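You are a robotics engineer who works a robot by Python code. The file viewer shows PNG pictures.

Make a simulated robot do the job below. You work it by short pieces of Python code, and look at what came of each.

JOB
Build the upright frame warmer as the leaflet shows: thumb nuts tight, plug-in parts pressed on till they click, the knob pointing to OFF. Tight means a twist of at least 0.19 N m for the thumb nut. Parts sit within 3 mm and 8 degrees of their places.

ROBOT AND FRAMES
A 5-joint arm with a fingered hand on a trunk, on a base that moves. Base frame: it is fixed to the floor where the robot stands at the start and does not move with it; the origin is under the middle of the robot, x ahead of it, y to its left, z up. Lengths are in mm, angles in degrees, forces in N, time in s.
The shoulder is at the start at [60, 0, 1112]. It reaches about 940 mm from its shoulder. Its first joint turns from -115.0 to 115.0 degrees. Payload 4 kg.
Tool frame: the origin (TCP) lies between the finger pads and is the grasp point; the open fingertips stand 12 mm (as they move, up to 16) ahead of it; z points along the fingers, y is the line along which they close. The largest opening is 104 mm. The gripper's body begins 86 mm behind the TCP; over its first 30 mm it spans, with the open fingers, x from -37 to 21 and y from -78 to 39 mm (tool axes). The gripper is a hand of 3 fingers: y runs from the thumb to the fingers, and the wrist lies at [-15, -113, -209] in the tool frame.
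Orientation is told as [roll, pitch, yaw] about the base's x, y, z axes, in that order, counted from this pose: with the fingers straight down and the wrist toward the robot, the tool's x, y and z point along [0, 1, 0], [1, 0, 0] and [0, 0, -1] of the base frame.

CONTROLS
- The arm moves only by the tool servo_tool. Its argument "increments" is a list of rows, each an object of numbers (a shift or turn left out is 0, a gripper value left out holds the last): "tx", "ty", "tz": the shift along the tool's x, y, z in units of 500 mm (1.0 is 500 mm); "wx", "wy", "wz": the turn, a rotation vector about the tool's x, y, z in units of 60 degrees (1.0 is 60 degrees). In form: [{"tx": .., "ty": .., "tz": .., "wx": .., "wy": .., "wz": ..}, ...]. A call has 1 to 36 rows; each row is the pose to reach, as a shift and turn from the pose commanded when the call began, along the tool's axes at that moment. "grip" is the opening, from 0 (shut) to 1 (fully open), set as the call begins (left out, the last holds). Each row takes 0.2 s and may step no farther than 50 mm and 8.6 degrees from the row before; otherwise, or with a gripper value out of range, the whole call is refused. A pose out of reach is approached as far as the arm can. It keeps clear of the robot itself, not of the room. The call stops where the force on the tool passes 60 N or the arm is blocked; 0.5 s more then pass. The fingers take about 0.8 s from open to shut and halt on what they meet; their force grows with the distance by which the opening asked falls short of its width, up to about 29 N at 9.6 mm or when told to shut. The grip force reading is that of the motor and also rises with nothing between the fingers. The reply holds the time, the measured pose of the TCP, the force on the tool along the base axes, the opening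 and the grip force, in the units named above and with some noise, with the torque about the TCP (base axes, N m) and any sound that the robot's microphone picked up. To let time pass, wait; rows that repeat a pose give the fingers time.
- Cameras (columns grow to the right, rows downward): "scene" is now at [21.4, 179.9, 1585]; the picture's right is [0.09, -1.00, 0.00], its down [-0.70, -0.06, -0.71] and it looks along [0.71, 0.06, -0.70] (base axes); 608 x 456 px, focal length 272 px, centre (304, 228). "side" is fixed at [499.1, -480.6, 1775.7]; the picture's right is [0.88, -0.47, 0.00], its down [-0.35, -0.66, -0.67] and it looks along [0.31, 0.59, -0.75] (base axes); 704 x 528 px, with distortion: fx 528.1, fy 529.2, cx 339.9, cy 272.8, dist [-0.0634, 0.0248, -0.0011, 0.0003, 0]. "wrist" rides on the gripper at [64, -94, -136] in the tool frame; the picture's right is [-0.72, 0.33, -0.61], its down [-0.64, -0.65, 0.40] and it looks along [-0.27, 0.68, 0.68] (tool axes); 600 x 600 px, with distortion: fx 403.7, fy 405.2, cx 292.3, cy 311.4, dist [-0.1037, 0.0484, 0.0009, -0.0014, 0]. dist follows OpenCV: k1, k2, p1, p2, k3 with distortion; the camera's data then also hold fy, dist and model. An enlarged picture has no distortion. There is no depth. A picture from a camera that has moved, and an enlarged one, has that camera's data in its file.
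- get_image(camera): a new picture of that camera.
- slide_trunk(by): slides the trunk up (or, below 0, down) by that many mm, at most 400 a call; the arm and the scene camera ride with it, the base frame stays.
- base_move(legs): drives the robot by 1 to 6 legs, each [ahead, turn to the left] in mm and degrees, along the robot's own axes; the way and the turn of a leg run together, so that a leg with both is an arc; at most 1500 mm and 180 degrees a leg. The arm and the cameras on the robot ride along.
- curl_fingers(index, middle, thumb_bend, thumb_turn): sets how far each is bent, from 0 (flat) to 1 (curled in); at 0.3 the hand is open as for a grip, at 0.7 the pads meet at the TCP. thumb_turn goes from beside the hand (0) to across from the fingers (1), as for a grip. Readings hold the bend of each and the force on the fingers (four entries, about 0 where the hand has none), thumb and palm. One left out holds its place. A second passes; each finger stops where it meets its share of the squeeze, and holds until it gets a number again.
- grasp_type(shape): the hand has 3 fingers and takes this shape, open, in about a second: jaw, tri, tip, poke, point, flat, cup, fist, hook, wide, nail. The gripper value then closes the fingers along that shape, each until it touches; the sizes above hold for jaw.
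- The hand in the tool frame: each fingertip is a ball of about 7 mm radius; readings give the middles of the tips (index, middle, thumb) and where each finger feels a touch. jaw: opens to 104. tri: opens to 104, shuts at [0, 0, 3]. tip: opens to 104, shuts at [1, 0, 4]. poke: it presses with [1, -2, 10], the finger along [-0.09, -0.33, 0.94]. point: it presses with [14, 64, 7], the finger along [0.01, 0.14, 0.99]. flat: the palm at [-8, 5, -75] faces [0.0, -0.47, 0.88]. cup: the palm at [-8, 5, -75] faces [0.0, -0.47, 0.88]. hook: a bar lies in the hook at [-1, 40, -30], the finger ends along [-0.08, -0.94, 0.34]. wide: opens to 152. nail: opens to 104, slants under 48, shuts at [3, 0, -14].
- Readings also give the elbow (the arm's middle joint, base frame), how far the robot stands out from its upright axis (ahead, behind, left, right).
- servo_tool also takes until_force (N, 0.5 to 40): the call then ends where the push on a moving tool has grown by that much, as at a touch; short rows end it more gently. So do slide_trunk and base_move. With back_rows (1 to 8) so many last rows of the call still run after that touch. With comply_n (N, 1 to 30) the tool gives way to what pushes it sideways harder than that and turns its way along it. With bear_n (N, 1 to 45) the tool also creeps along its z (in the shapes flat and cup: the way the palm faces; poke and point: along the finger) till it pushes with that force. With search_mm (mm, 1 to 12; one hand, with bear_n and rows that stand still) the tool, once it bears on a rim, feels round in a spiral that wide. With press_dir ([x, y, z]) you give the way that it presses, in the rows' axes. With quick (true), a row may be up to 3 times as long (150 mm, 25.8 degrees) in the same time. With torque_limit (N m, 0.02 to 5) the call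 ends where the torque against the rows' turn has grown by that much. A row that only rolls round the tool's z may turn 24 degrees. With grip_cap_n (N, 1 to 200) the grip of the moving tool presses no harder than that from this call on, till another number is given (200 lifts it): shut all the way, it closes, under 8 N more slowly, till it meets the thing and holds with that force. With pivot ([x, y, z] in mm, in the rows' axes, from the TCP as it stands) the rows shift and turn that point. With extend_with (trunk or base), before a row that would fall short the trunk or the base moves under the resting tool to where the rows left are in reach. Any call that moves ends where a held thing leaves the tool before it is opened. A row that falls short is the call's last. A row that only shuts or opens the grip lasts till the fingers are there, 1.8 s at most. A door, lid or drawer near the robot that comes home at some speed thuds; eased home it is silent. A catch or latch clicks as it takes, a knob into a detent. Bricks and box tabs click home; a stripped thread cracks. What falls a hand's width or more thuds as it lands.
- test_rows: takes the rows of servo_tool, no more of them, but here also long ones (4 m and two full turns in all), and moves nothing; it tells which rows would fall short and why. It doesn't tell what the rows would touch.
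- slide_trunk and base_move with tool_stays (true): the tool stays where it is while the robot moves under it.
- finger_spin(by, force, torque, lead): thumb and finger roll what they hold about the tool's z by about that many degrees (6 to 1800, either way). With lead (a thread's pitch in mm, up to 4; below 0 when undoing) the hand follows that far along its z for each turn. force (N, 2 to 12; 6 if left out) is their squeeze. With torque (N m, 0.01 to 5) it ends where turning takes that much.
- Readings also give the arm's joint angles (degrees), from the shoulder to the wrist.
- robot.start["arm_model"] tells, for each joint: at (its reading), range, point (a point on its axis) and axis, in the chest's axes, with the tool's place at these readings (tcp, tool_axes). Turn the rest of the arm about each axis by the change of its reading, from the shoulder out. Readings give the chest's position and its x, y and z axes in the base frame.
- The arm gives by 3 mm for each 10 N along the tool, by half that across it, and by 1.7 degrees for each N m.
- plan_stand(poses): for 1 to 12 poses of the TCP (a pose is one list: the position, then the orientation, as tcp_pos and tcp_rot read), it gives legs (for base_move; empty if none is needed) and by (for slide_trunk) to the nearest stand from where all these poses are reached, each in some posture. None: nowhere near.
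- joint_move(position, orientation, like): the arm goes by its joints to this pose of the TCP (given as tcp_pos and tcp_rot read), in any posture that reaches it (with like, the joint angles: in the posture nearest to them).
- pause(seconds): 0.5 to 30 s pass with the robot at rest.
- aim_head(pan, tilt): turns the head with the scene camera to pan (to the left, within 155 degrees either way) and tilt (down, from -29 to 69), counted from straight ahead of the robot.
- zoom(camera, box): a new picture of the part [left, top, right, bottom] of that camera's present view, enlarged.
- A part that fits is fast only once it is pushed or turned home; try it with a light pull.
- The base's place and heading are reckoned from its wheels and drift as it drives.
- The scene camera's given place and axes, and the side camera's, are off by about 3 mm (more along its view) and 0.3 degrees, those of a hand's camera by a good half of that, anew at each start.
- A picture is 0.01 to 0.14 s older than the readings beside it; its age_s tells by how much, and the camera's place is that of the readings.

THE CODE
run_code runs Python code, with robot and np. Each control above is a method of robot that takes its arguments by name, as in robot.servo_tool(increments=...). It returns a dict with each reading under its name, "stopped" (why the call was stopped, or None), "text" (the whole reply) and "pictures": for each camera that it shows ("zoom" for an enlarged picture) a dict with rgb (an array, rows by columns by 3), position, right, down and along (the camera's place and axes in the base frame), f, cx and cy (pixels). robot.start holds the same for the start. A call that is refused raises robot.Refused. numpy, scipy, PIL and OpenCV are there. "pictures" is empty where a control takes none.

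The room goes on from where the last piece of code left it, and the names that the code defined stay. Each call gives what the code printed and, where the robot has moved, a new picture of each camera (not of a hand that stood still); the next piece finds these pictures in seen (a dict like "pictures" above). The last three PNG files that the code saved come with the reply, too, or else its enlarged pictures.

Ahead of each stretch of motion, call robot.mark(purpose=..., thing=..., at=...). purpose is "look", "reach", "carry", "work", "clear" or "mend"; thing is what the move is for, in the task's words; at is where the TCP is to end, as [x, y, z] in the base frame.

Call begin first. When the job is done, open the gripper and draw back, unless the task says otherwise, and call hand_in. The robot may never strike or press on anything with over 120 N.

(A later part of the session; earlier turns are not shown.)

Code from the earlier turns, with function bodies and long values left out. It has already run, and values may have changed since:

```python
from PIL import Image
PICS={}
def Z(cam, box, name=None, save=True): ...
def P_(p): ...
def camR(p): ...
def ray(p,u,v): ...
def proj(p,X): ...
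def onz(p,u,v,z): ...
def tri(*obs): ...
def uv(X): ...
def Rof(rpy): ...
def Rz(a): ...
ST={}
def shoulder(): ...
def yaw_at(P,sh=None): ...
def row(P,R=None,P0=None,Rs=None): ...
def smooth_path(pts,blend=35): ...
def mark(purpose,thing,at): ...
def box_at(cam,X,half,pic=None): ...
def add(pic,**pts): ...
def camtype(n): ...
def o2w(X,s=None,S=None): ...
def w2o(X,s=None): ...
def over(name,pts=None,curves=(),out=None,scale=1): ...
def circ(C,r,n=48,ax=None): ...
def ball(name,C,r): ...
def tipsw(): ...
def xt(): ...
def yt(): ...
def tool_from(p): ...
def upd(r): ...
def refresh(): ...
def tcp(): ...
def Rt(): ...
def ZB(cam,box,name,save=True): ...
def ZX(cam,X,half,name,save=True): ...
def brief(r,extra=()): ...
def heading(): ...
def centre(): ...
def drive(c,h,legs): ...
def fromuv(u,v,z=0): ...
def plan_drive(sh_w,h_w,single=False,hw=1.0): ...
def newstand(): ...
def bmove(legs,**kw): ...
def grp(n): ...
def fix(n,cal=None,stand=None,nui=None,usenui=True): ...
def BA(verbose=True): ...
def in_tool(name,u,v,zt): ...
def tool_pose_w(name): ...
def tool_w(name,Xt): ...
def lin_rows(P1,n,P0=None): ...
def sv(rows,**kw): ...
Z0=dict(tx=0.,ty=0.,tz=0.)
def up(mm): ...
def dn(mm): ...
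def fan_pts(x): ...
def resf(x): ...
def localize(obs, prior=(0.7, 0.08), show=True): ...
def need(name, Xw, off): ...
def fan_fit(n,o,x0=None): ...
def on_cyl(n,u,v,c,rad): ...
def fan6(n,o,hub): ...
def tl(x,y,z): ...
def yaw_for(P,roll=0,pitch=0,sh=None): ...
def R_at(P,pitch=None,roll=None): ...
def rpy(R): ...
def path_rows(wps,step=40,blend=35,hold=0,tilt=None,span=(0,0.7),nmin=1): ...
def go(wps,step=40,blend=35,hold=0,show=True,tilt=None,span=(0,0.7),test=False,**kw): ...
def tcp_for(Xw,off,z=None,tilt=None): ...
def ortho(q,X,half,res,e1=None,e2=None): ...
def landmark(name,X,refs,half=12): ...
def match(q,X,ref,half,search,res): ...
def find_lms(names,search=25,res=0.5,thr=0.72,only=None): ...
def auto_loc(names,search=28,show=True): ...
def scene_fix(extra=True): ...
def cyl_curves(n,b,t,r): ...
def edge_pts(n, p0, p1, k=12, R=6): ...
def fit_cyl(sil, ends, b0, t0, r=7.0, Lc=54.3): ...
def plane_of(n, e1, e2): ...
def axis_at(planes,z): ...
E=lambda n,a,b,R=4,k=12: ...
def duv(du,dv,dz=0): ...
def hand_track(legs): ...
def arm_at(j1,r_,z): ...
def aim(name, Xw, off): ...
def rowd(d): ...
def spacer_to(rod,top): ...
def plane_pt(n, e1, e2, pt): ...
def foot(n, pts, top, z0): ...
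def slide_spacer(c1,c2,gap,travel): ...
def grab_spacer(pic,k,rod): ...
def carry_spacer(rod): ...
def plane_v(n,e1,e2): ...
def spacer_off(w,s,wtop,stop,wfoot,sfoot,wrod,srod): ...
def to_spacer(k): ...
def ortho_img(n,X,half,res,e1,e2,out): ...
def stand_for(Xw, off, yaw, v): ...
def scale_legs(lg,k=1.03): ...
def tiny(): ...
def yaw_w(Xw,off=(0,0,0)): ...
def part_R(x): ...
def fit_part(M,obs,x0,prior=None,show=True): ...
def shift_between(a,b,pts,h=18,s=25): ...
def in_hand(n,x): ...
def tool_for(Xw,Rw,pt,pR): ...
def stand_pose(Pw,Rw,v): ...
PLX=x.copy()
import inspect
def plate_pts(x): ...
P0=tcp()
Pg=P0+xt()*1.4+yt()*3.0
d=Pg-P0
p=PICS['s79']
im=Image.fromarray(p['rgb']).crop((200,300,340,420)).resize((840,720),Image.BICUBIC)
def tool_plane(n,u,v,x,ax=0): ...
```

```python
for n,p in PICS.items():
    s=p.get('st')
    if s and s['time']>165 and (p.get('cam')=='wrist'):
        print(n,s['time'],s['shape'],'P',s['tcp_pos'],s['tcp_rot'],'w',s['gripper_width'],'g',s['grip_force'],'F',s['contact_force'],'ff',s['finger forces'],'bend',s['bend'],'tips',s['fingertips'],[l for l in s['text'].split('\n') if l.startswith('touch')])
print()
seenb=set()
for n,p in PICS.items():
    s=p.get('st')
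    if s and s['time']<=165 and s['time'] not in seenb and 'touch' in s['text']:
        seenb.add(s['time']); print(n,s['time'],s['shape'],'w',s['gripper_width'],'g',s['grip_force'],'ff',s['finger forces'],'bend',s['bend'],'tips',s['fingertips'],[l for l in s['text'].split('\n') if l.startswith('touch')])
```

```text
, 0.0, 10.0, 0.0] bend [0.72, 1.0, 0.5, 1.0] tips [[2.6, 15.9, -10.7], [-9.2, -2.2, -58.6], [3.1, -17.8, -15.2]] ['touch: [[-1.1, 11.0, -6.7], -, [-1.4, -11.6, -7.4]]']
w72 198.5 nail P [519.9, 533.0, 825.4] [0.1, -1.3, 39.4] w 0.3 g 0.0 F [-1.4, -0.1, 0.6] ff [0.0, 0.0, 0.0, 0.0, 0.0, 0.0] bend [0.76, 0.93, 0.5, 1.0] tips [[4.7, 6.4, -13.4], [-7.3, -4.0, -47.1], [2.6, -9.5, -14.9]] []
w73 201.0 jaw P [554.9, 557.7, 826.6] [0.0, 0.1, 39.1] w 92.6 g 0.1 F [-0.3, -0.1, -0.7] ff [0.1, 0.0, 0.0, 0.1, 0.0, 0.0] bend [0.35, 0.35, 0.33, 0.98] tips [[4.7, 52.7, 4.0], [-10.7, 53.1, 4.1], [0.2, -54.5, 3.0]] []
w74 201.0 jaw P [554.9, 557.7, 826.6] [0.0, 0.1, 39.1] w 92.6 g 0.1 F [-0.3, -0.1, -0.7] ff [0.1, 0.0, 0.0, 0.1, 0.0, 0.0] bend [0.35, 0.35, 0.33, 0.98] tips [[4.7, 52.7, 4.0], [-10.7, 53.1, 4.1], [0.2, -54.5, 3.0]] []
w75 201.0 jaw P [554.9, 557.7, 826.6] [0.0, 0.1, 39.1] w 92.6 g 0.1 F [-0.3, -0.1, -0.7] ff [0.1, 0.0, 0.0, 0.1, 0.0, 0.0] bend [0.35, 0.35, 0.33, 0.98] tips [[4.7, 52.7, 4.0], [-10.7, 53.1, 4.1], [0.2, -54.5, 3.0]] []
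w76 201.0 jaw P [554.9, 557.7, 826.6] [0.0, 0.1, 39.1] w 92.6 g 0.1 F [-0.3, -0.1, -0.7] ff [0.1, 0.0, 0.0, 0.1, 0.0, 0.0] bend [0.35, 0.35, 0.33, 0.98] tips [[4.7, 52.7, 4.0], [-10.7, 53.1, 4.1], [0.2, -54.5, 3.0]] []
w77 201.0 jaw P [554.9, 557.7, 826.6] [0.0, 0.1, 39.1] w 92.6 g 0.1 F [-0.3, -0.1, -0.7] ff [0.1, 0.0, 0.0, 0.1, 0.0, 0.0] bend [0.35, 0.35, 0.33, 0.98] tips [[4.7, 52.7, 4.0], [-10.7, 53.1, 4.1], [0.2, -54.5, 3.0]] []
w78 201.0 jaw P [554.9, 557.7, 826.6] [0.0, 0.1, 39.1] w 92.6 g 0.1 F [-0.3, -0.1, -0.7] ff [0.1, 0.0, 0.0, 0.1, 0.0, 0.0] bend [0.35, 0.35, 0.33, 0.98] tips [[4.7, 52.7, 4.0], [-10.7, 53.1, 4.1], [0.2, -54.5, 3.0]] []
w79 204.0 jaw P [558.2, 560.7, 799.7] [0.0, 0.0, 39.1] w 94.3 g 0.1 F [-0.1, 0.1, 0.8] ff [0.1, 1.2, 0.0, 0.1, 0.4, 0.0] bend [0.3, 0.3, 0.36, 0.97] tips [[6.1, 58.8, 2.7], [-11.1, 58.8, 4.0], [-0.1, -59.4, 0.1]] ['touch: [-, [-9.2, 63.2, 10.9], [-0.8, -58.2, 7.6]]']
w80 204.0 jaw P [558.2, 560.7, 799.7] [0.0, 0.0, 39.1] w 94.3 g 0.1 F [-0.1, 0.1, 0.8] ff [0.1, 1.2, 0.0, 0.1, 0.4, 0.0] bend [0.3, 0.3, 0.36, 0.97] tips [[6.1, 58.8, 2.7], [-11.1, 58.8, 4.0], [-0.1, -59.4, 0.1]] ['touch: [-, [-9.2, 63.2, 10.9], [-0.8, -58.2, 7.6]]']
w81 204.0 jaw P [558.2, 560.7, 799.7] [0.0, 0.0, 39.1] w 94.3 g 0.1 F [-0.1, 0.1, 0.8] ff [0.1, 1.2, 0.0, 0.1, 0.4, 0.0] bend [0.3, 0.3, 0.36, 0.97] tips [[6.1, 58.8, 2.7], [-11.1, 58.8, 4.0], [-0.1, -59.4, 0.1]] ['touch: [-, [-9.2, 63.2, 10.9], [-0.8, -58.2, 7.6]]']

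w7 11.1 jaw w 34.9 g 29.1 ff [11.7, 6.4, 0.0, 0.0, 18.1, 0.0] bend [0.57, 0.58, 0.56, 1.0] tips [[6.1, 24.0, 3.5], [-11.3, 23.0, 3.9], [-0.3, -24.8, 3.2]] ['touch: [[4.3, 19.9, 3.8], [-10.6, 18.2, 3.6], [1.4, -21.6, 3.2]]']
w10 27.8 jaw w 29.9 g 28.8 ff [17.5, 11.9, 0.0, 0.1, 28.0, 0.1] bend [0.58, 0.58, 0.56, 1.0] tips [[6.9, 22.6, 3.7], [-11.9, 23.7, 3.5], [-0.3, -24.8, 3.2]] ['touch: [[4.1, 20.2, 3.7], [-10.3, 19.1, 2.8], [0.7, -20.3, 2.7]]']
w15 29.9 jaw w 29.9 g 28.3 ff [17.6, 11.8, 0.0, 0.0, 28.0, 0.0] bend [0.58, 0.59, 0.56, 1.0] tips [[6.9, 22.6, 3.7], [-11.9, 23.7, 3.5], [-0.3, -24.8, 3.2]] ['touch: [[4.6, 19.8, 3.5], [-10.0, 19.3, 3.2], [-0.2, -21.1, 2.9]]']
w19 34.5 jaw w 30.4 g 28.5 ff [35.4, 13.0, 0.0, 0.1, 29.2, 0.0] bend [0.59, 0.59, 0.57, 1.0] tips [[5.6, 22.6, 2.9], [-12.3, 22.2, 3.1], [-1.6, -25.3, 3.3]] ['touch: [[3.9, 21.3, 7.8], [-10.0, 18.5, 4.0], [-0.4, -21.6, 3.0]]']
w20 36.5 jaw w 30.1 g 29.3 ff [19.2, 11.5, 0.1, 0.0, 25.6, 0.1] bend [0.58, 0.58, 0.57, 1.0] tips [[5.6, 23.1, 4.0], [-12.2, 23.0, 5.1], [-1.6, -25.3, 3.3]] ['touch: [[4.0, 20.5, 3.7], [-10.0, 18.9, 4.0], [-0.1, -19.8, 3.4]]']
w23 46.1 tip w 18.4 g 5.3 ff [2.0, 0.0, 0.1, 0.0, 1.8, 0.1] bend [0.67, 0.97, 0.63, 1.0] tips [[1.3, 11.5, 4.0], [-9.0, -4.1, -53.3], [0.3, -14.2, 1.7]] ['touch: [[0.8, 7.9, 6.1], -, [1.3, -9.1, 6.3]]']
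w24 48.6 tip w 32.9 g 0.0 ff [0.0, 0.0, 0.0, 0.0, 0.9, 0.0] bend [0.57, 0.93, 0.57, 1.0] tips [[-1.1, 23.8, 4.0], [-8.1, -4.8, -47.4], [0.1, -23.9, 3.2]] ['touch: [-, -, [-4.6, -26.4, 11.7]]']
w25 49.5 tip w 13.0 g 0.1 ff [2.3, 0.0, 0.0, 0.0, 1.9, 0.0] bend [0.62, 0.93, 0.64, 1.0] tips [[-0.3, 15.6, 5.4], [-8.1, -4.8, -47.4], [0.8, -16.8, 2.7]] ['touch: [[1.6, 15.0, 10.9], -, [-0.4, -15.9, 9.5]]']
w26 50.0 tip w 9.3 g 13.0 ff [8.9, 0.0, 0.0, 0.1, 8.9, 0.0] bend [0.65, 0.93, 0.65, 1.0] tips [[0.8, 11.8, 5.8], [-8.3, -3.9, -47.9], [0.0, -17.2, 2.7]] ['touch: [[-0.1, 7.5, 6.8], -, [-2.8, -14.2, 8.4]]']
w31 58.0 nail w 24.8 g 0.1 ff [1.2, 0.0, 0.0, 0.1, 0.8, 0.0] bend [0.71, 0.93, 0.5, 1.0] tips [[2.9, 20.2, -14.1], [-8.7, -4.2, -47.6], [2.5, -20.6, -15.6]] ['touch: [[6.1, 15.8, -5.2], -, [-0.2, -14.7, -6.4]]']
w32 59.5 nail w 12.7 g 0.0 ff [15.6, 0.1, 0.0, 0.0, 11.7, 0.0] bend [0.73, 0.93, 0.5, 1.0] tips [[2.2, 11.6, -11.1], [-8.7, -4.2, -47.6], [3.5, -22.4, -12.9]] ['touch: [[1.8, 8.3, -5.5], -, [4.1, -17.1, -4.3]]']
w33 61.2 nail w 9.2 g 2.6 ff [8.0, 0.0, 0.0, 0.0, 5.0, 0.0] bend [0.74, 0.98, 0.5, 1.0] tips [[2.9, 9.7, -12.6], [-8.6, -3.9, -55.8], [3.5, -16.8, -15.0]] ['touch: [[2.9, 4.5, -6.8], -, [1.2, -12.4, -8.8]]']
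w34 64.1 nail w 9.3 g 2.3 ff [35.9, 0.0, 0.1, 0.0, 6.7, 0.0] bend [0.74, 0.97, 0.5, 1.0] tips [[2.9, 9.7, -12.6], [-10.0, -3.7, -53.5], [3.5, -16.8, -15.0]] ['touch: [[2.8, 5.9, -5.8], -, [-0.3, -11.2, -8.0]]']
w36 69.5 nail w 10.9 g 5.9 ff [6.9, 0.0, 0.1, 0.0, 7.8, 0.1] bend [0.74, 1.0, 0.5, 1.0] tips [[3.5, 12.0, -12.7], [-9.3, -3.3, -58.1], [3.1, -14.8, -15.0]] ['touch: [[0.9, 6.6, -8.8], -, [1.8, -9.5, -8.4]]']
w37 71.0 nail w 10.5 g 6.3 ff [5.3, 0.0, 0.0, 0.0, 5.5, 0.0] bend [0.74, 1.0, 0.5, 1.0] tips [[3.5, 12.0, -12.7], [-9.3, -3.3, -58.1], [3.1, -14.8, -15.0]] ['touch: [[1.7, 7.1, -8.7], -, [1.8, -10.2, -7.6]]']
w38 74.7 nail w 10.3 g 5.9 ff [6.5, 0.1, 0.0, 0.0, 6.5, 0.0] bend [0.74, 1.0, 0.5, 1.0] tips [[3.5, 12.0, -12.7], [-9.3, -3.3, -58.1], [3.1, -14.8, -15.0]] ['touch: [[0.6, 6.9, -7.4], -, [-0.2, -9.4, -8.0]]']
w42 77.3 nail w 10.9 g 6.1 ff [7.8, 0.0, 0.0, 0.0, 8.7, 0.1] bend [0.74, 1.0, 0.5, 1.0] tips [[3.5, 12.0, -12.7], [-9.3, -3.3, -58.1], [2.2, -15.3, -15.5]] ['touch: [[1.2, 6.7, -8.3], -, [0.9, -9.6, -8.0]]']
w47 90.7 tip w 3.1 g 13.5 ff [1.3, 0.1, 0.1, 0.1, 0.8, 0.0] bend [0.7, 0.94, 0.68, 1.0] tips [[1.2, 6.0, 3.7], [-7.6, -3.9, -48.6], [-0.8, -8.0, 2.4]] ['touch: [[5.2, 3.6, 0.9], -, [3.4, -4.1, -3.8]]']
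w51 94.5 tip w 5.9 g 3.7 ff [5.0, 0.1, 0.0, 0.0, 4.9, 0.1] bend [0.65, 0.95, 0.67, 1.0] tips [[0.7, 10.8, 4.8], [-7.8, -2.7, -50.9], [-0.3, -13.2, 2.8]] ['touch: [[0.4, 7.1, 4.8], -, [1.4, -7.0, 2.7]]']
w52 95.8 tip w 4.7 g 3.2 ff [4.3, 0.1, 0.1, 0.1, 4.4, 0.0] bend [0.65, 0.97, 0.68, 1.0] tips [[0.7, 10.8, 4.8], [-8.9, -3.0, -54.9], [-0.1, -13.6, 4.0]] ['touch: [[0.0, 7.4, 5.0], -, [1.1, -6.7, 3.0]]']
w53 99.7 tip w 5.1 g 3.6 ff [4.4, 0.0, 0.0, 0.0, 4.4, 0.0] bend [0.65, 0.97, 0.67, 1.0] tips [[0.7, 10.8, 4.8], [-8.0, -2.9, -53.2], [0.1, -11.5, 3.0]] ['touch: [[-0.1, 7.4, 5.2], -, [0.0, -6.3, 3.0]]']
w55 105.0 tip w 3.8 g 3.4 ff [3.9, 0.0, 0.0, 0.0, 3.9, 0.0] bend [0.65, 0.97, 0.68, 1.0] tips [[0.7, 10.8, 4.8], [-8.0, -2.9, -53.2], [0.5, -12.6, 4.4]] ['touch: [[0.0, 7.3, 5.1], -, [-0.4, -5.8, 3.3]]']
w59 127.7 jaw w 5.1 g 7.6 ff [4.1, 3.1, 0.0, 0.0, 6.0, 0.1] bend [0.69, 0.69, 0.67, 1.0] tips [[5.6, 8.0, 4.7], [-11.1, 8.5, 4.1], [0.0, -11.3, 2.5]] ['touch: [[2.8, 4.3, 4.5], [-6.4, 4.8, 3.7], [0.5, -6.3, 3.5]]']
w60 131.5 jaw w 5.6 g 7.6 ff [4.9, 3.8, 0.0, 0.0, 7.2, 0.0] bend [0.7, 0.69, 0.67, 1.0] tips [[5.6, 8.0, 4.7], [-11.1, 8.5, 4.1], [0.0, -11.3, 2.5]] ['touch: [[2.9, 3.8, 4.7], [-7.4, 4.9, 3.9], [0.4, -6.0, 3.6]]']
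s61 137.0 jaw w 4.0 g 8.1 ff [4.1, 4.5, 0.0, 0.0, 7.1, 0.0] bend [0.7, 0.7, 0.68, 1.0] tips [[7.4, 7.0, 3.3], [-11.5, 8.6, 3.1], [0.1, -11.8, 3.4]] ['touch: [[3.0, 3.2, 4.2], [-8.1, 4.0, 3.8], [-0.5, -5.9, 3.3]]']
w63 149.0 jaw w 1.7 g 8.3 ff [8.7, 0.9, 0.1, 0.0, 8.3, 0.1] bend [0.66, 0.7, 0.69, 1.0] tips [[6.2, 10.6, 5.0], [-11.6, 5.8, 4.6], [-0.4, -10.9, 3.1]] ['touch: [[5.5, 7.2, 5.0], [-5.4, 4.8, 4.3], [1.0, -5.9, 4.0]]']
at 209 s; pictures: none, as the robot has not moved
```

```python
seenb=set()
for n,p in PICS.items():
    s=p.get('st')
    if s and 165<s['time']<200 and s['time'] not in seenb:
        seenb.add(s['time']); print(n,s['time'],s['shape'],'P',s['tcp_pos'],s['tcp_rot'],'w',s['gripper_width'],'g',s['grip_force'],'F',s['contact_force'],'ff',s['finger forces'],'bend',s['bend'],'tips',s['fingertips'],[l for l in s['text'].split('\n') if l.startswith('touch')])
print([n for n in PICS][-30:])
```

```text
w65 168.3 jaw P [657.4, 10.9, 946.1] [-0.1, -0.2, 9.5] w 4.9 g 5.6 F [0.2, 0.0, 0.5] ff [2.9, 3.2, 0.0, 0.0, 5.0, 0.0] bend [0.7, 0.68, 0.67, 1.0] tips [[7.5, 6.6, 4.3], [-11.0, 11.0, 3.8], [0.2, -10.7, 2.7]] ['touch: [[2.9, 2.6, 3.6], [-8.7, 6.2, 3.9], [-2.1, -5.9, 3.7]]']
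s66 178.8 jaw P [528.7, 486.2, 927.7] [0.0, 0.2, 50.9] w 24.8 g 0.0 F [0.3, -0.5, -0.7] ff [0.0, 0.1, 0.0, 0.0, 0.0, 0.1] bend [0.61, 0.6, 0.61, 1.0] tips [[6.0, 19.6, 3.6], [-10.1, 19.7, 4.6], [0.5, -19.7, 2.3]] []
L1_4 182.7 nail P [507.9, 537.8, 926.5] [0.1, 0.1, 40.1] w 90.4 g 0.1 F [0.0, 0.5, -0.1] ff [0.1, 0.0, 0.1, 0.0, 0.1, 0.0] bend [0.31, 0.93, 0.35, 0.97] tips [[-0.8, 58.0, 2.3], [-9.0, -3.6, -46.8], [1.6, -60.2, 1.4]] []
w68 190.4 nail P [519.4, 529.1, 791.0] [-0.2, -0.1, 39.5] w 29.3 g 0.1 F [-0.6, -0.4, 0.9] ff [0.1, 0.1, 0.0, 0.0, 0.0, 0.0] bend [0.71, 0.93, 0.5, 1.0] tips [[1.8, 22.5, -13.5], [-9.0, -3.6, -46.8], [2.3, -23.0, -15.0]] []
w69 193.9 nail P [518.5, 532.5, 781.6] [-0.1, -0.1, 39.6] w 17.5 g 6.0 F [-1.0, -1.5, 3.1] ff [8.1, 0.0, 0.0, 0.0, 9.7, 0.1] bend [0.73, 0.98, 0.5, 1.0] tips [[2.6, 15.4, -14.0], [-9.1, -4.1, -55.0], [2.6, -17.6, -14.5]] ['touch: [[-0.4, 9.9, -7.8], -, [-0.4, -13.1, -7.9]]']
w70 195.6 nail P [518.4, 531.0, 799.7] [-0.1, 0.2, 39.3] w 15.8 g 9.8 F [-0.3, 0.4, -1.9] ff [10.0, 0.0, 0.1, 0.0, 9.8, 0.0] bend [0.72, 1.0, 0.5, 1.0] tips [[2.1, 16.3, -12.0], [-9.2, -2.2, -58.6], [2.6, -17.6, -14.5]] ['touch: [[-2.2, 11.3, -8.0], -, [-0.6, -12.2, -7.0]]']
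w71 197.6 nail P [518.4, 531.0, 799.5] [-0.1, 0.2, 39.3] w 15.9 g 9.8 F [0.4, 0.5, -2.6] ff [10.0, 0.0, 0.0, 0.0, 10.0, 0.0] bend [0.72, 1.0, 0.5, 1.0] tips [[2.6, 15.9, -10.7], [-9.2, -2.2, -58.6], [3.1, -17.8, -15.2]] ['touch: [[-1.1, 11.0, -6.7], -, [-1.4, -11.6, -7.4]]']
w72 198.5 nail P [519.9, 533.0, 825.4] [0.1, -1.3, 39.4] w 0.3 g 0.0 F [-1.4, -0.1, 0.6] ff [0.0, 0.0, 0.0, 0.0, 0.0, 0.0] bend [0.76, 0.93, 0.5, 1.0] tips [[4.7, 6.4, -13.4], [-7.3, -4.0, -47.1], [2.6, -9.5, -14.9]] []
['c63', 'w64', 'w65', 's65', 's66', 'L1_4', 'L2_4', 'w67', 'w68', 'w69', 'w70', 's70', 'w71', 'w72', 's72', 'c72', 's73', 'w73', 'w74', 's75', 'w75', 'c75', 'w76', 'w77', 's76', 'w78', 'w79', 's79', 'w80', 'w81']
at 209 s; pictures: none, as the robot has not moved
```

```python
P0=tcp(); mark('reach','plate',P0-yt()*24)
r=sv([rowd([0,0,4]),rowd([0,0,8])],grip_cap_n=14)
r=upd(robot.curl_fingers(index=0.19,middle=0.19,thumb_bend=0.5,thumb_turn=1.0)); brief(r,['bend'])
ZB('wrist',[100,230,430,560],'w82'); ZX('side',o2w(tcp()),58.7,'s82')
```

```text
t=209.6 P=[557.26 559.99 807.36] (read [556.4, 558.9, 808.8]) rot=[0.1, 0.0, 39.1] F=[0.1, -0.2, 0.2] T=[0.0, -0.04, -0.02] w=94.0 g=0.2 ff=[0.0, 0.0, 0.0, 0.0, 0.0, 0.0] tips=[[6.1, 58.8, 2.7], [-10.6, 58.7, 2.6], [-0.1, -59.4, 0.1]] stopped=None
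t=211.4 P=[557.15 559.98 807.25] (read [556.4, 558.9, 808.4]) rot=[0.1, 0.1, 39.1] F=[0.6, -0.2, -0.2] T=[-0.03, 0.0, -0.01] w=91.7 g=0.0 ff=[0.1, 0.1, 0.0, 0.0, 0.0, 0.0] tips=[[8.1, 71.5, -4.7], [-11.8, 76.8, -0.3], [0.6, -34.9, 3.6]] stopped=None bend=[0.2, 0.19, 0.58, 0.99]
   >> mean force: [-0.11, 0.16, -0.09]
at 211 s; pictures: scene, wrist, side, w82.png, s82.png
```

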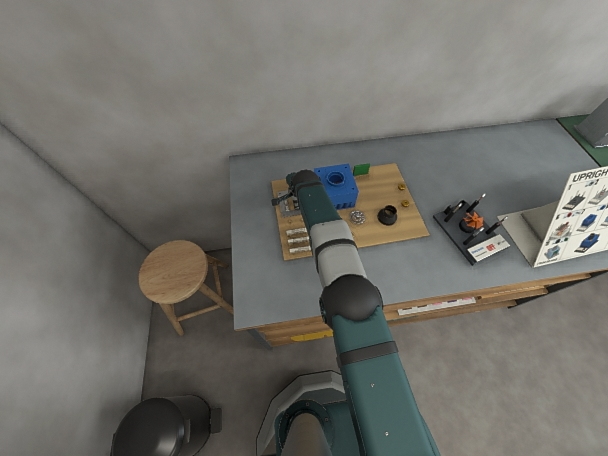

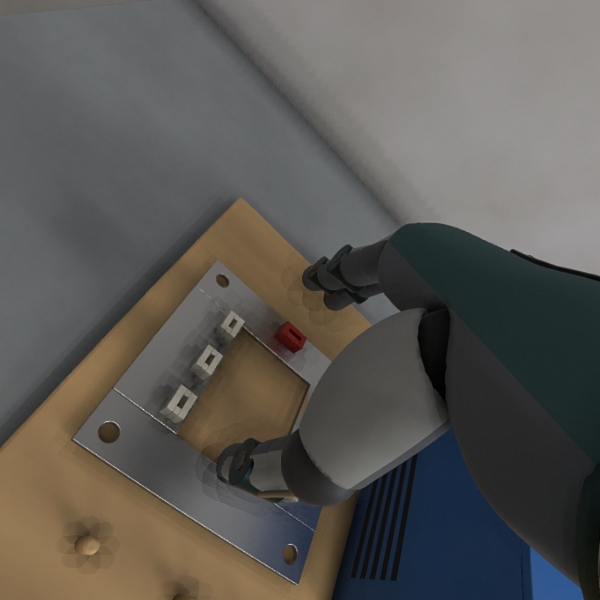

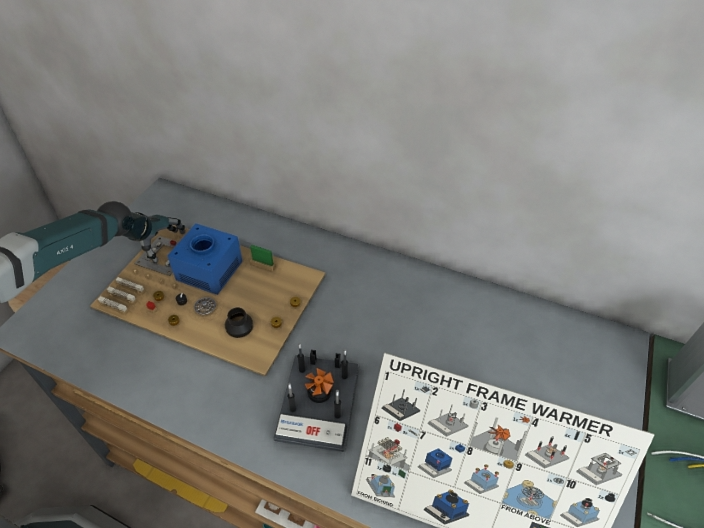

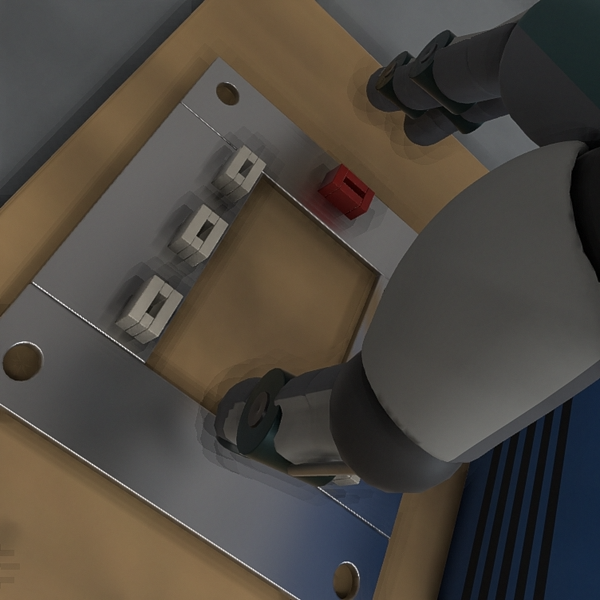

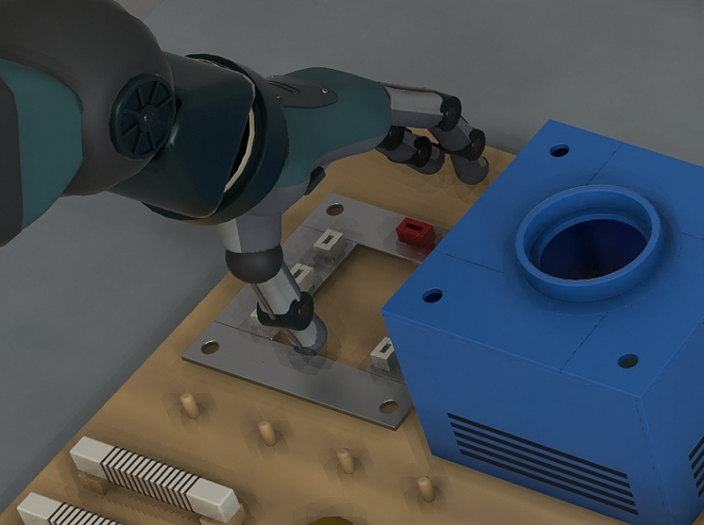

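```python
ZB('wrist',[200,420,300,520],'w83'); ZB('wrist',[285,225,385,325],'w84')
p=PICS['s82']; a=Image.fromarray(p['rgb']).crop((220,230,360,370)).resize((700,700),Image.BICUBIC); b=Image.fromarray(p['rgb']).crop((370,70,510,210)).resize((700,700),Image.BICUBIC)
im=Image.new('RGB',(1400,700)); im.paste(a,(0,0)); im.paste(b,(700,0)); im.save('o1.png')
print(in_hand('w83',PLX))
for n in ('w83','w84','s82'): print(n,proj(fix(n),tool_w(n,ST['fingertips'])).round())
```

```text
(array([-0.48, -3.57, 18.89]), array([[-1.  , -0.01, -0.  ],
       [-0.01,  1.  , -0.  ],
       [ 0.  , -0.  , -1.  ]]))
w83 [[ 691. -834.]
 [ 818. -712.]
 [ 231.  252.]]
w84 [[ 192.  301.]
 [ 323.  427.]
 [-286. 1426.]]
s82 [[431. 151.]
 [478. 161.]
 [311. 327.]]
at 211 s; pictures: w83.png, w84.png, o1.png
```

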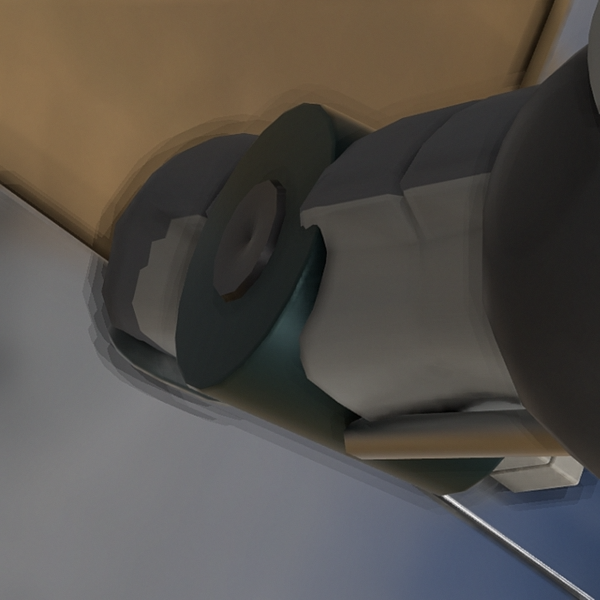

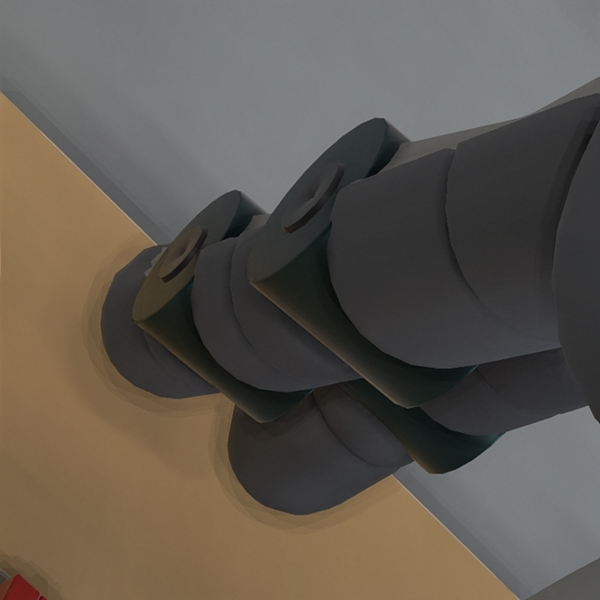

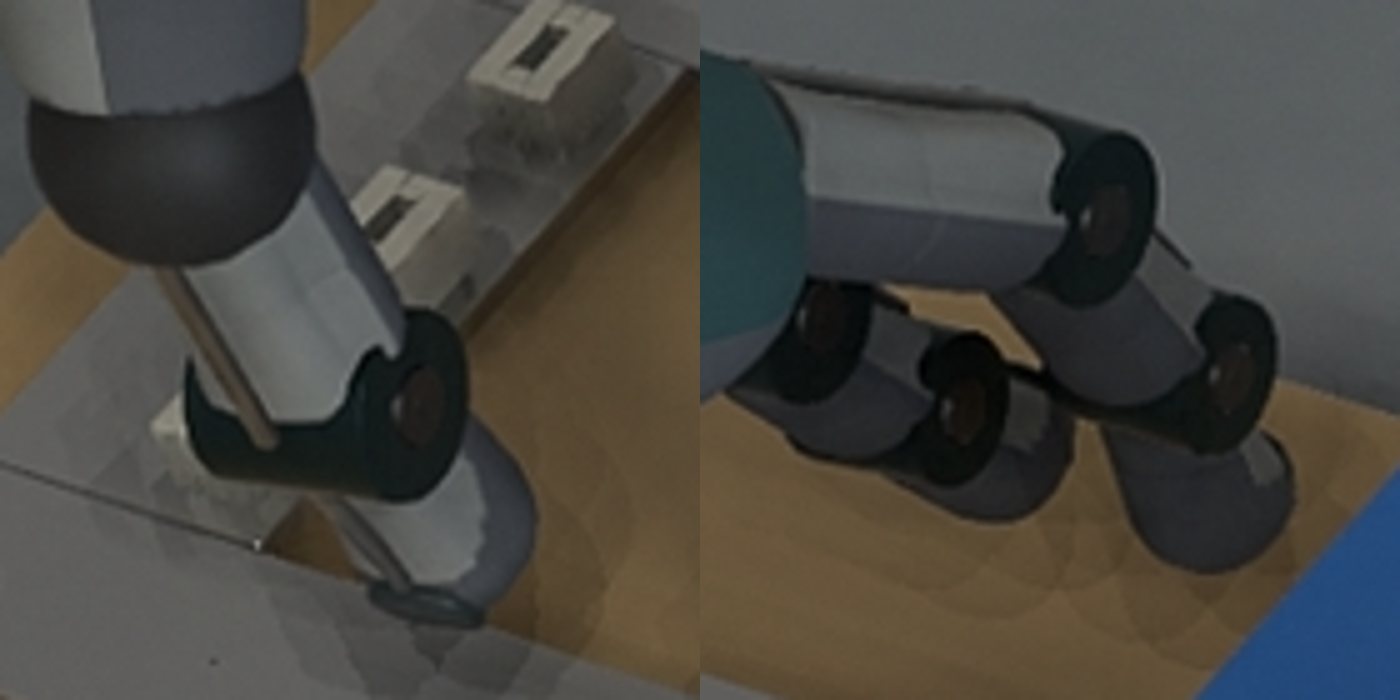

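```python
def tri_tool(obs):
    A=np.zeros((3,3)); b=np.zeros(3); L=[]
    for n,u,v in obs:
        P,R=tool_pose_w(n); o,d=ray(fix(n),u,v); o=(o-P)@R; d=d@R; d/=np.linalg.norm(d); M=np.eye(3)-np.outer(d,d); A+=M; b+=M@o; L.append((o,M))
    X=np.linalg.solve(A,b); return X.round(1),[np.linalg.norm(M@(X-o)).round(1) for o,M in L]
print('index',tri_tool([('w84',178,322),('s82',431.6,161.4)]))
print('middle',tri_tool([('w84',302,445),('s82',472.6,169.4)]))
print('thumb',tri_tool([('w83',215,255),('s82',309,335)]))
print('nail',tool_plane('s82',305.4,351.2,0.5),tool_plane('w83',135,355,4))
print('IP',tool_plane('w83',250,240,9),tool_plane('s82',304,311,-8))
print('DIP idx',tool_plane('w84',183,254,15.5),tool_plane('s82',370+262/5,70+410/5,1))
print('DIP mid',tool_plane('s82',370+532/5,70+378/5,-19))
print('side planes', tool_plane('s82',431.6,161.4,8.1),tool_plane('s82',472.6,169.4,-11.8),tool_plane('s82',309,335,0.5))
print('wrist planes', tool_plane('w84',178,322,8.1),tool_plane('w84',302,445,-11.8),tool_plane('w83',215,255,0.5))
```

```text
index (array([ 7.3, 69.4, -1.9]), [np.float64(1.3), np.float64(1.3)])
middle (array([-11. ,  73.3,   1. ]), [np.float64(0.6), np.float64(0.6)])
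thumb (array([  0.9, -35.8,   6.1]), [np.float64(1.2), np.float64(1.2)])
nail [  0.5  -42.36  11.1 ] [  4.   -44.1    2.78]
IP [  9.   -42.32 -16.73] [ -8.   -42.66 -17.48]
DIP idx [ 15.5   60.79 -16.2 ] [  1.    59.02 -17.26]
DIP mid [-19.    71.4  -17.29]
side planes [ 8.1  69.65  0.33] [-11.8   72.22   0.55] [  0.5  -37.38   5.85]
wrist planes [ 8.1  68.8  -4.01] [-11.8   75.82   2.27] [  0.5  -34.66   5.97]
at 211 s; pictures: none, as the robot has not moved
```

```python
Xb=fromuv(-105,650,795)
ZX('side',Xb,58.7,'sb1'); ZX('scene',Xb,50.7,'cb1'); ZB('wrist',[0,420,240,600+60] if False else [0,400,200,600],'wb1')
pegs=[fromuv(u,701,798) for u in (-135,-95,-55,-15)]
over('sb1',pegs,out='o1',scale=1.5); over('cb1',pegs,out='o2',scale=1.5); over('wb1',pegs,out='o3')
```

```text
at 211 s; pictures: o1.png, o2.png, o3.png
```

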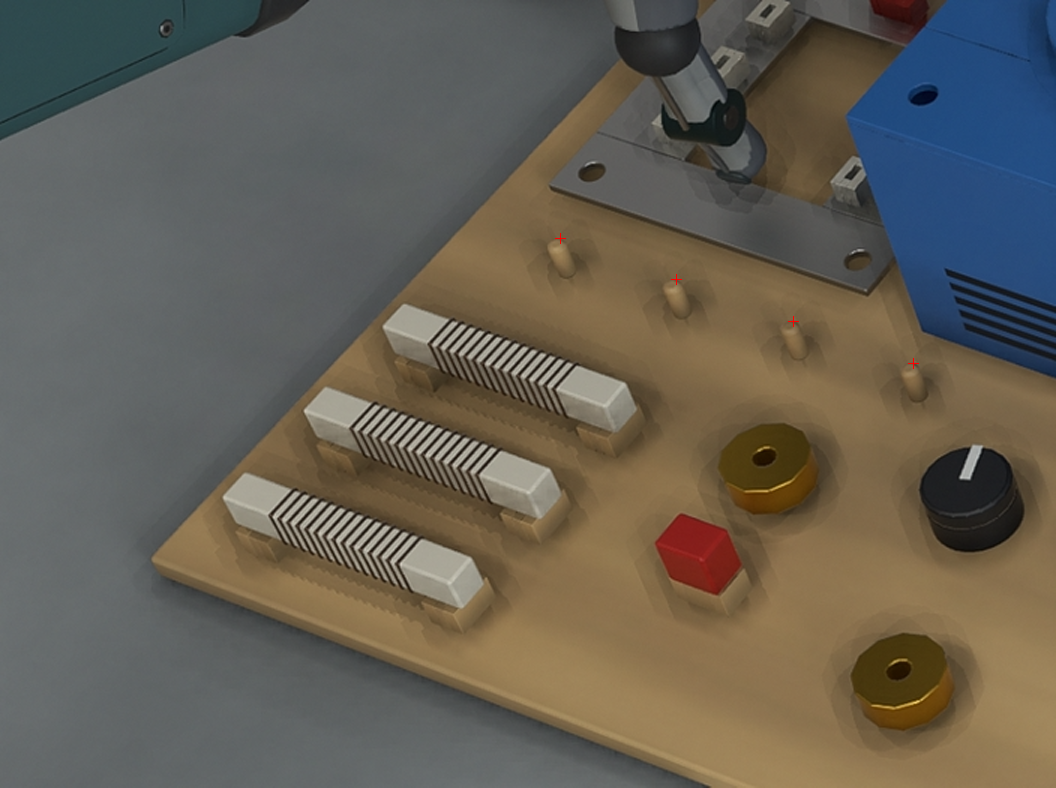

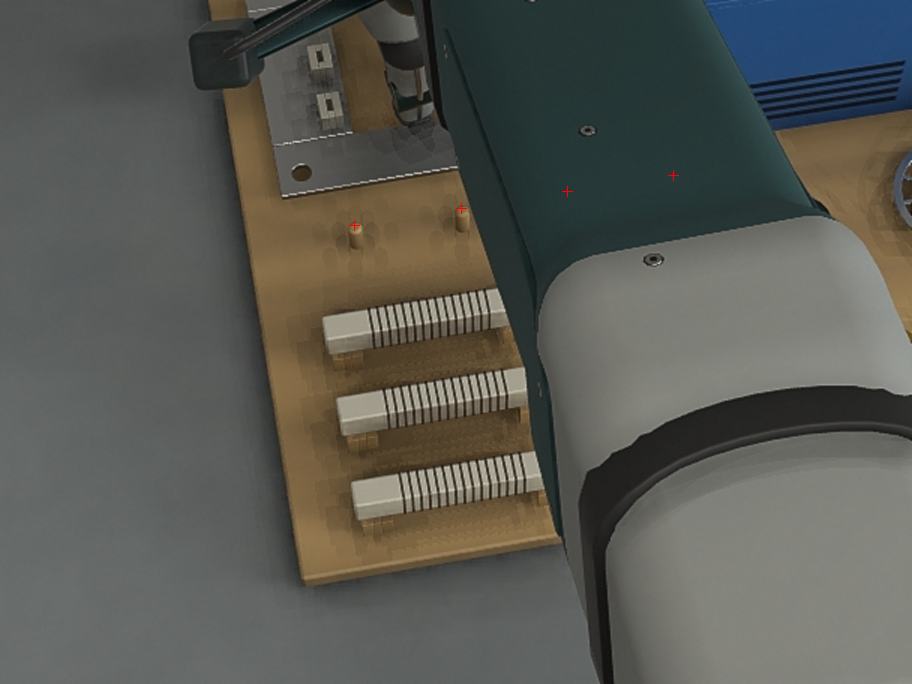

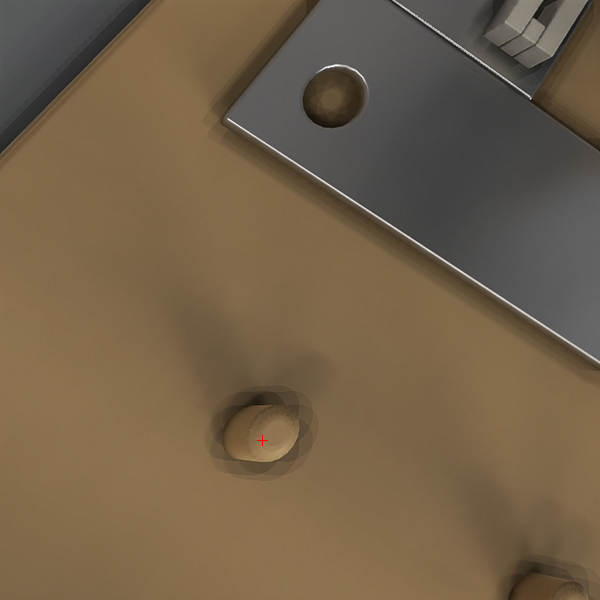

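```python
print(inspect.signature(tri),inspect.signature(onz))
def T2(obs):
    A=np.zeros((3,3)); b=np.zeros(3); L=[]
    for n,u,v in obs:
        o,d=ray(fix(n),u,v); d=d/np.linalg.norm(d); M=np.eye(3)-np.outer(d,d); A+=M; b+=M@o; L.append((o,M))
    X=np.linalg.solve(A,b); return X,[float(np.linalg.norm(M@(X-o)).round(1)) for o,M in L]
def OZ(n,u,v,z):
    o,d=ray(fix(n),u,v); return o+d*(z-o[2])/d[2]
s=1/1.5
for nm,a,b in [('b1BL',(403,305),(323,315)),('b1FL',(384,326),(326,340)),('b2BL',(324,388),(337,397)),('b2FL',(305,410),(340,422)),('b3BL',(244,474),(352,481)),('b3FL',(224,497),(355,506)),('peg1',(558,245),(355,229)),('peg2',(675,287),(461,214))]:
    X,e=T2([('sb1',a[0]*s,a[1]*s),('cb1',b[0]*s,b[1]*s)]); print(nm,uv(X),e,'on 806',uv(OZ('sb1',a[0]*s,a[1]*s,806)),uv(OZ('cb1',b[0]*s,b[1]*s,806)))
print(T2([('sb1',558*s,245*s),('wb1',276,433)]), uv(T2([('sb1',558*s,245*s),('wb1',276,433)])[0]))
for nm,a in [('b1BR',(627,386)),('b1FR',(609,409)),('b2BR',(551,470)),('b2FR',(533,493)),('b3BR',(472,556)),('b3FR',(453,581))]: print(nm,uv(OZ('sb1',a[0]*s,a[1]*s,806)))
print('peg base',uv(OZ('sb1',567*s,269*s,786)),uv(OZ('wb1',252,433,786)))
```

```text
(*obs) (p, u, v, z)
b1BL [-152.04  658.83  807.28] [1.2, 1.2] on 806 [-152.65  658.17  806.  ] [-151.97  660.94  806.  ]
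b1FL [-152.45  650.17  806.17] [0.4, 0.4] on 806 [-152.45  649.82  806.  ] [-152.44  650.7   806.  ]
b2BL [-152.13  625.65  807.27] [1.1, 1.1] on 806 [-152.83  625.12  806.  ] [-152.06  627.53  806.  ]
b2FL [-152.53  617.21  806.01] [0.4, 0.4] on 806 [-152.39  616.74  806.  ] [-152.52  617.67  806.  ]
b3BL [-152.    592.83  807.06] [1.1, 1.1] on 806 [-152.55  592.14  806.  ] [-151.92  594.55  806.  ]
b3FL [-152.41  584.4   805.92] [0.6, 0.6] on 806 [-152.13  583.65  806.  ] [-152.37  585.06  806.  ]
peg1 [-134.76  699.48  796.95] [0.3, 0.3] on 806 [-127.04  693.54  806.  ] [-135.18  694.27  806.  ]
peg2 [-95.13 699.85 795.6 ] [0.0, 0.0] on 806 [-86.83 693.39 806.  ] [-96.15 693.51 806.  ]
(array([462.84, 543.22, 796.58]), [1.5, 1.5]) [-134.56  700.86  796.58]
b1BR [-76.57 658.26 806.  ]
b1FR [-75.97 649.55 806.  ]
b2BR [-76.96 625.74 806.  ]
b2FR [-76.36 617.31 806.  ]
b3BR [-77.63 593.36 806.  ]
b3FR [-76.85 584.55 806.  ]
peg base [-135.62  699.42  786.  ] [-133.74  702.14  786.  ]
at 211 s; pictures: none, as the robot has not moved
```

```python
P0=tcp(); Pn=P0-yt()*46.1; Pn[2]=782
mark('reach','plate',Pn)
Ph=P0-yt()*30+[0,0,16]
go([P0+[0,0,14],Ph],step=20,blend=8)
r=upd(robot.grasp_type(shape='nail')); brief(r)
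go([Pn+[0,0,30],Pn+[0,0,9]],step=7,blend=8,hold=2,grip=0.29)
ZB('wrist',[100,270,400,570],'w85')
print(in_hand('w85',PLX)[0])
over('w85',plate_pts(PLX),out='o1')
```

```text
t=212.6 P=[532.6  541.2  824.62] (read [532.8, 540.7, 822.7]) rot=[0.1, 0.0, 39.1] F=[-0.1, 0.2, -0.2] T=[0.01, 0.0, -0.03] w=93.9 g=0.1 ff=[0.1, 0.0, 0.0, 0.0, 0.0, 0.0] tips=[[8.0, 74.1, -5.6], [-10.9, 78.4, 0.2], [0.6, -34.9, 3.6]] stopped=None
   err [-1.27  0.14  1.32]
t=213.5 P=[532.63 541.49 824.58] (read [532.9, 541.0, 822.6]) rot=[0.1, 0.1, 39.1] F=[-0.4, 0.1, 0.0] T=[-0.02, 0.04, 0.0] w=91.4 g=0.1 ff=[0.1, 0.0, 0.0, 0.0, 0.0, 0.0] tips=[[1.3, 59.2, 2.1], [-8.2, -2.4, -41.2], [-0.1, -59.4, 1.7]] stopped=None
t=216.0 P=[522.46 530.21 790.03] (read [523.7, 531.5, 791.2]) rot=[0.0, 0.1, 39.1] F=[-1.0, 0.1, -0.6] T=[0.0, -0.02, 0.0] w=30.8 g=0.1 ff=[0.0, 0.0, 0.0, 0.0, 0.0, 0.0] tips=[[1.9, 21.8, -14.8], [-9.1, -3.8, -47.1], [1.7, -23.2, -14.2]] stopped=None
   >> mean force: [-0.35, 0.0, -0.19]
   err [ 1.09 -0.7  -0.97]
[ 0.68 42.09  1.71]
at 216 s; pictures: scene, wrist, side, w85.png, o1.png
```

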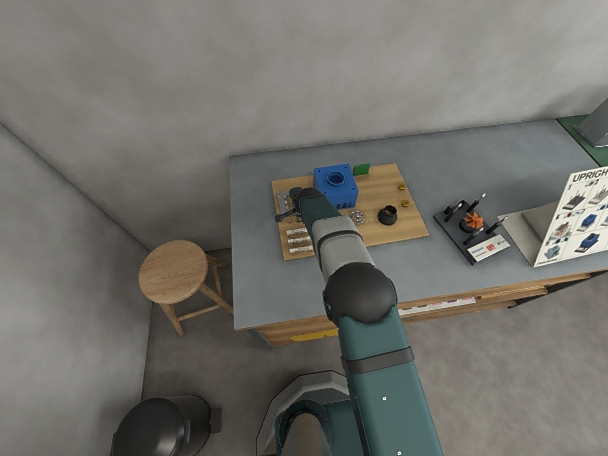

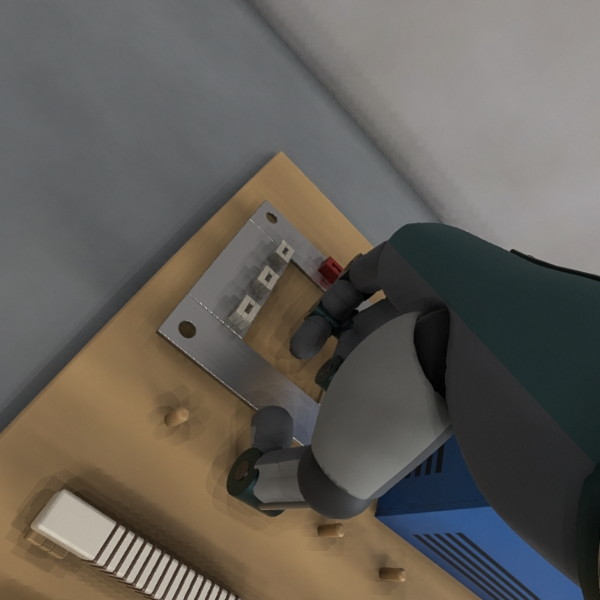

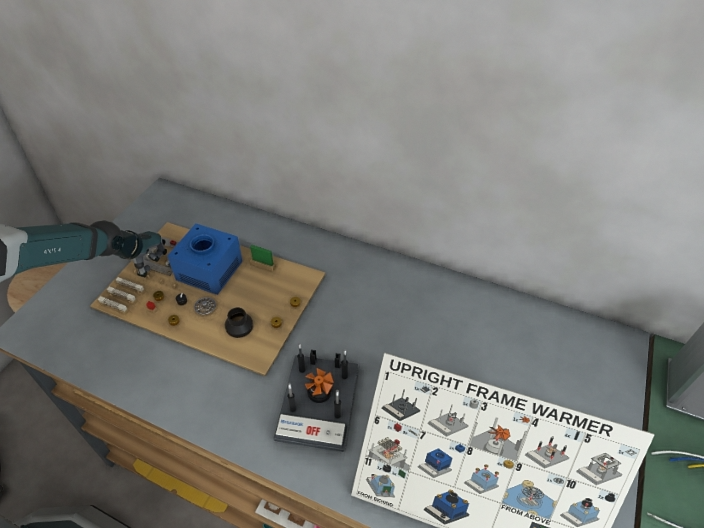

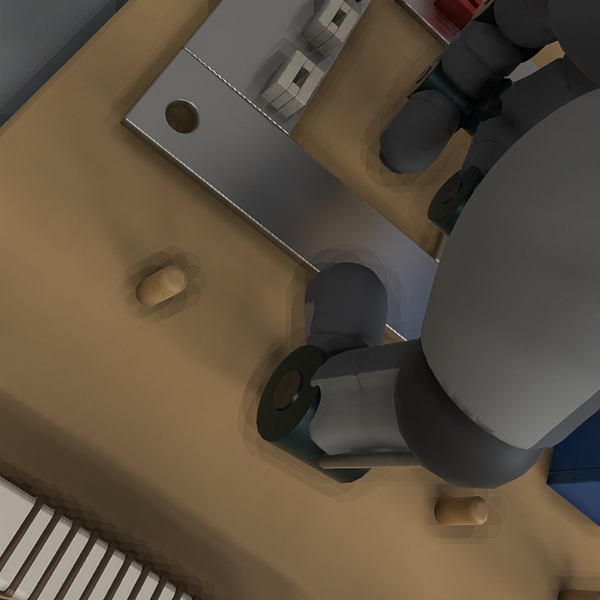

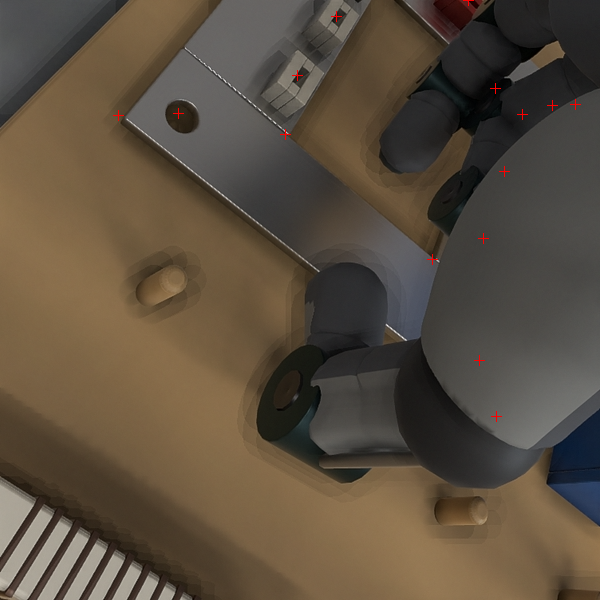

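```python
print('IP',tool_plane('w85',287,385,11))
r=sv([dn(2.5*i) for i in range(1,6)],until_force=2.5)
r=sv([Z0]*6,grip=0,grip_cap_n=10,bear_n=3)
ZB('wrist',[100,270,400,570],'w86')
print(in_hand('w86',PLX)[0])
```

```text
IP [ 11.   -47.2  -24.04]
t=217.7 P=[522.31 530.49 781.47] (read [520.6, 530.3, 780.8]) rot=[0.1, -0.1, 39.0] F=[-1.6, 1.8, 2.5] T=[0.03, -0.06, -0.06] w=29.6 g=0.0 ff=[2.2, 0.0, 0.0, 0.0, 1.8, 0.0] tips=[[1.9, 21.8, -14.8], [-9.1, -3.8, -47.1], [1.7, -23.2, -14.2]] stopped=stopped in row 5: the force on the tool changed by as much as was asked; the commanded pose now lies on the row's line, as far along as the tool got
   >> touch: [[5.8, 18.2, -6.4], -, [-5.3, -37.1, -17.9]]
   >> stopped in row 5: the force on the tool changed by as much as was asked; the commanded pose now lies on the row's line, as far along as the tool got
t=219.3 P=[522.22 529.73 781.96] (read [521.4, 529.7, 780.7]) rot=[0.0, 0.0, 39.1] F=[-1.9, -1.3, 4.2] T=[0.03, -0.02, 0.01] w=17.4 g=9.5 ff=[10.6, 0.0, 0.1, 0.1, 12.9, 0.0] tips=[[3.4, 14.7, -14.5], [-9.1, -4.3, -54.2], [2.9, -17.8, -15.3]] stopped=None
   >> mean force: [-1.5, 0.42, 2.91]
   >> touch: [[0.3, 9.8, -7.4], -, [-0.3, -14.5, -8.0]]
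[ 0.93 42.58 -6.4 ]
at 219 s; pictures: scene, wrist, side, w86.png
```

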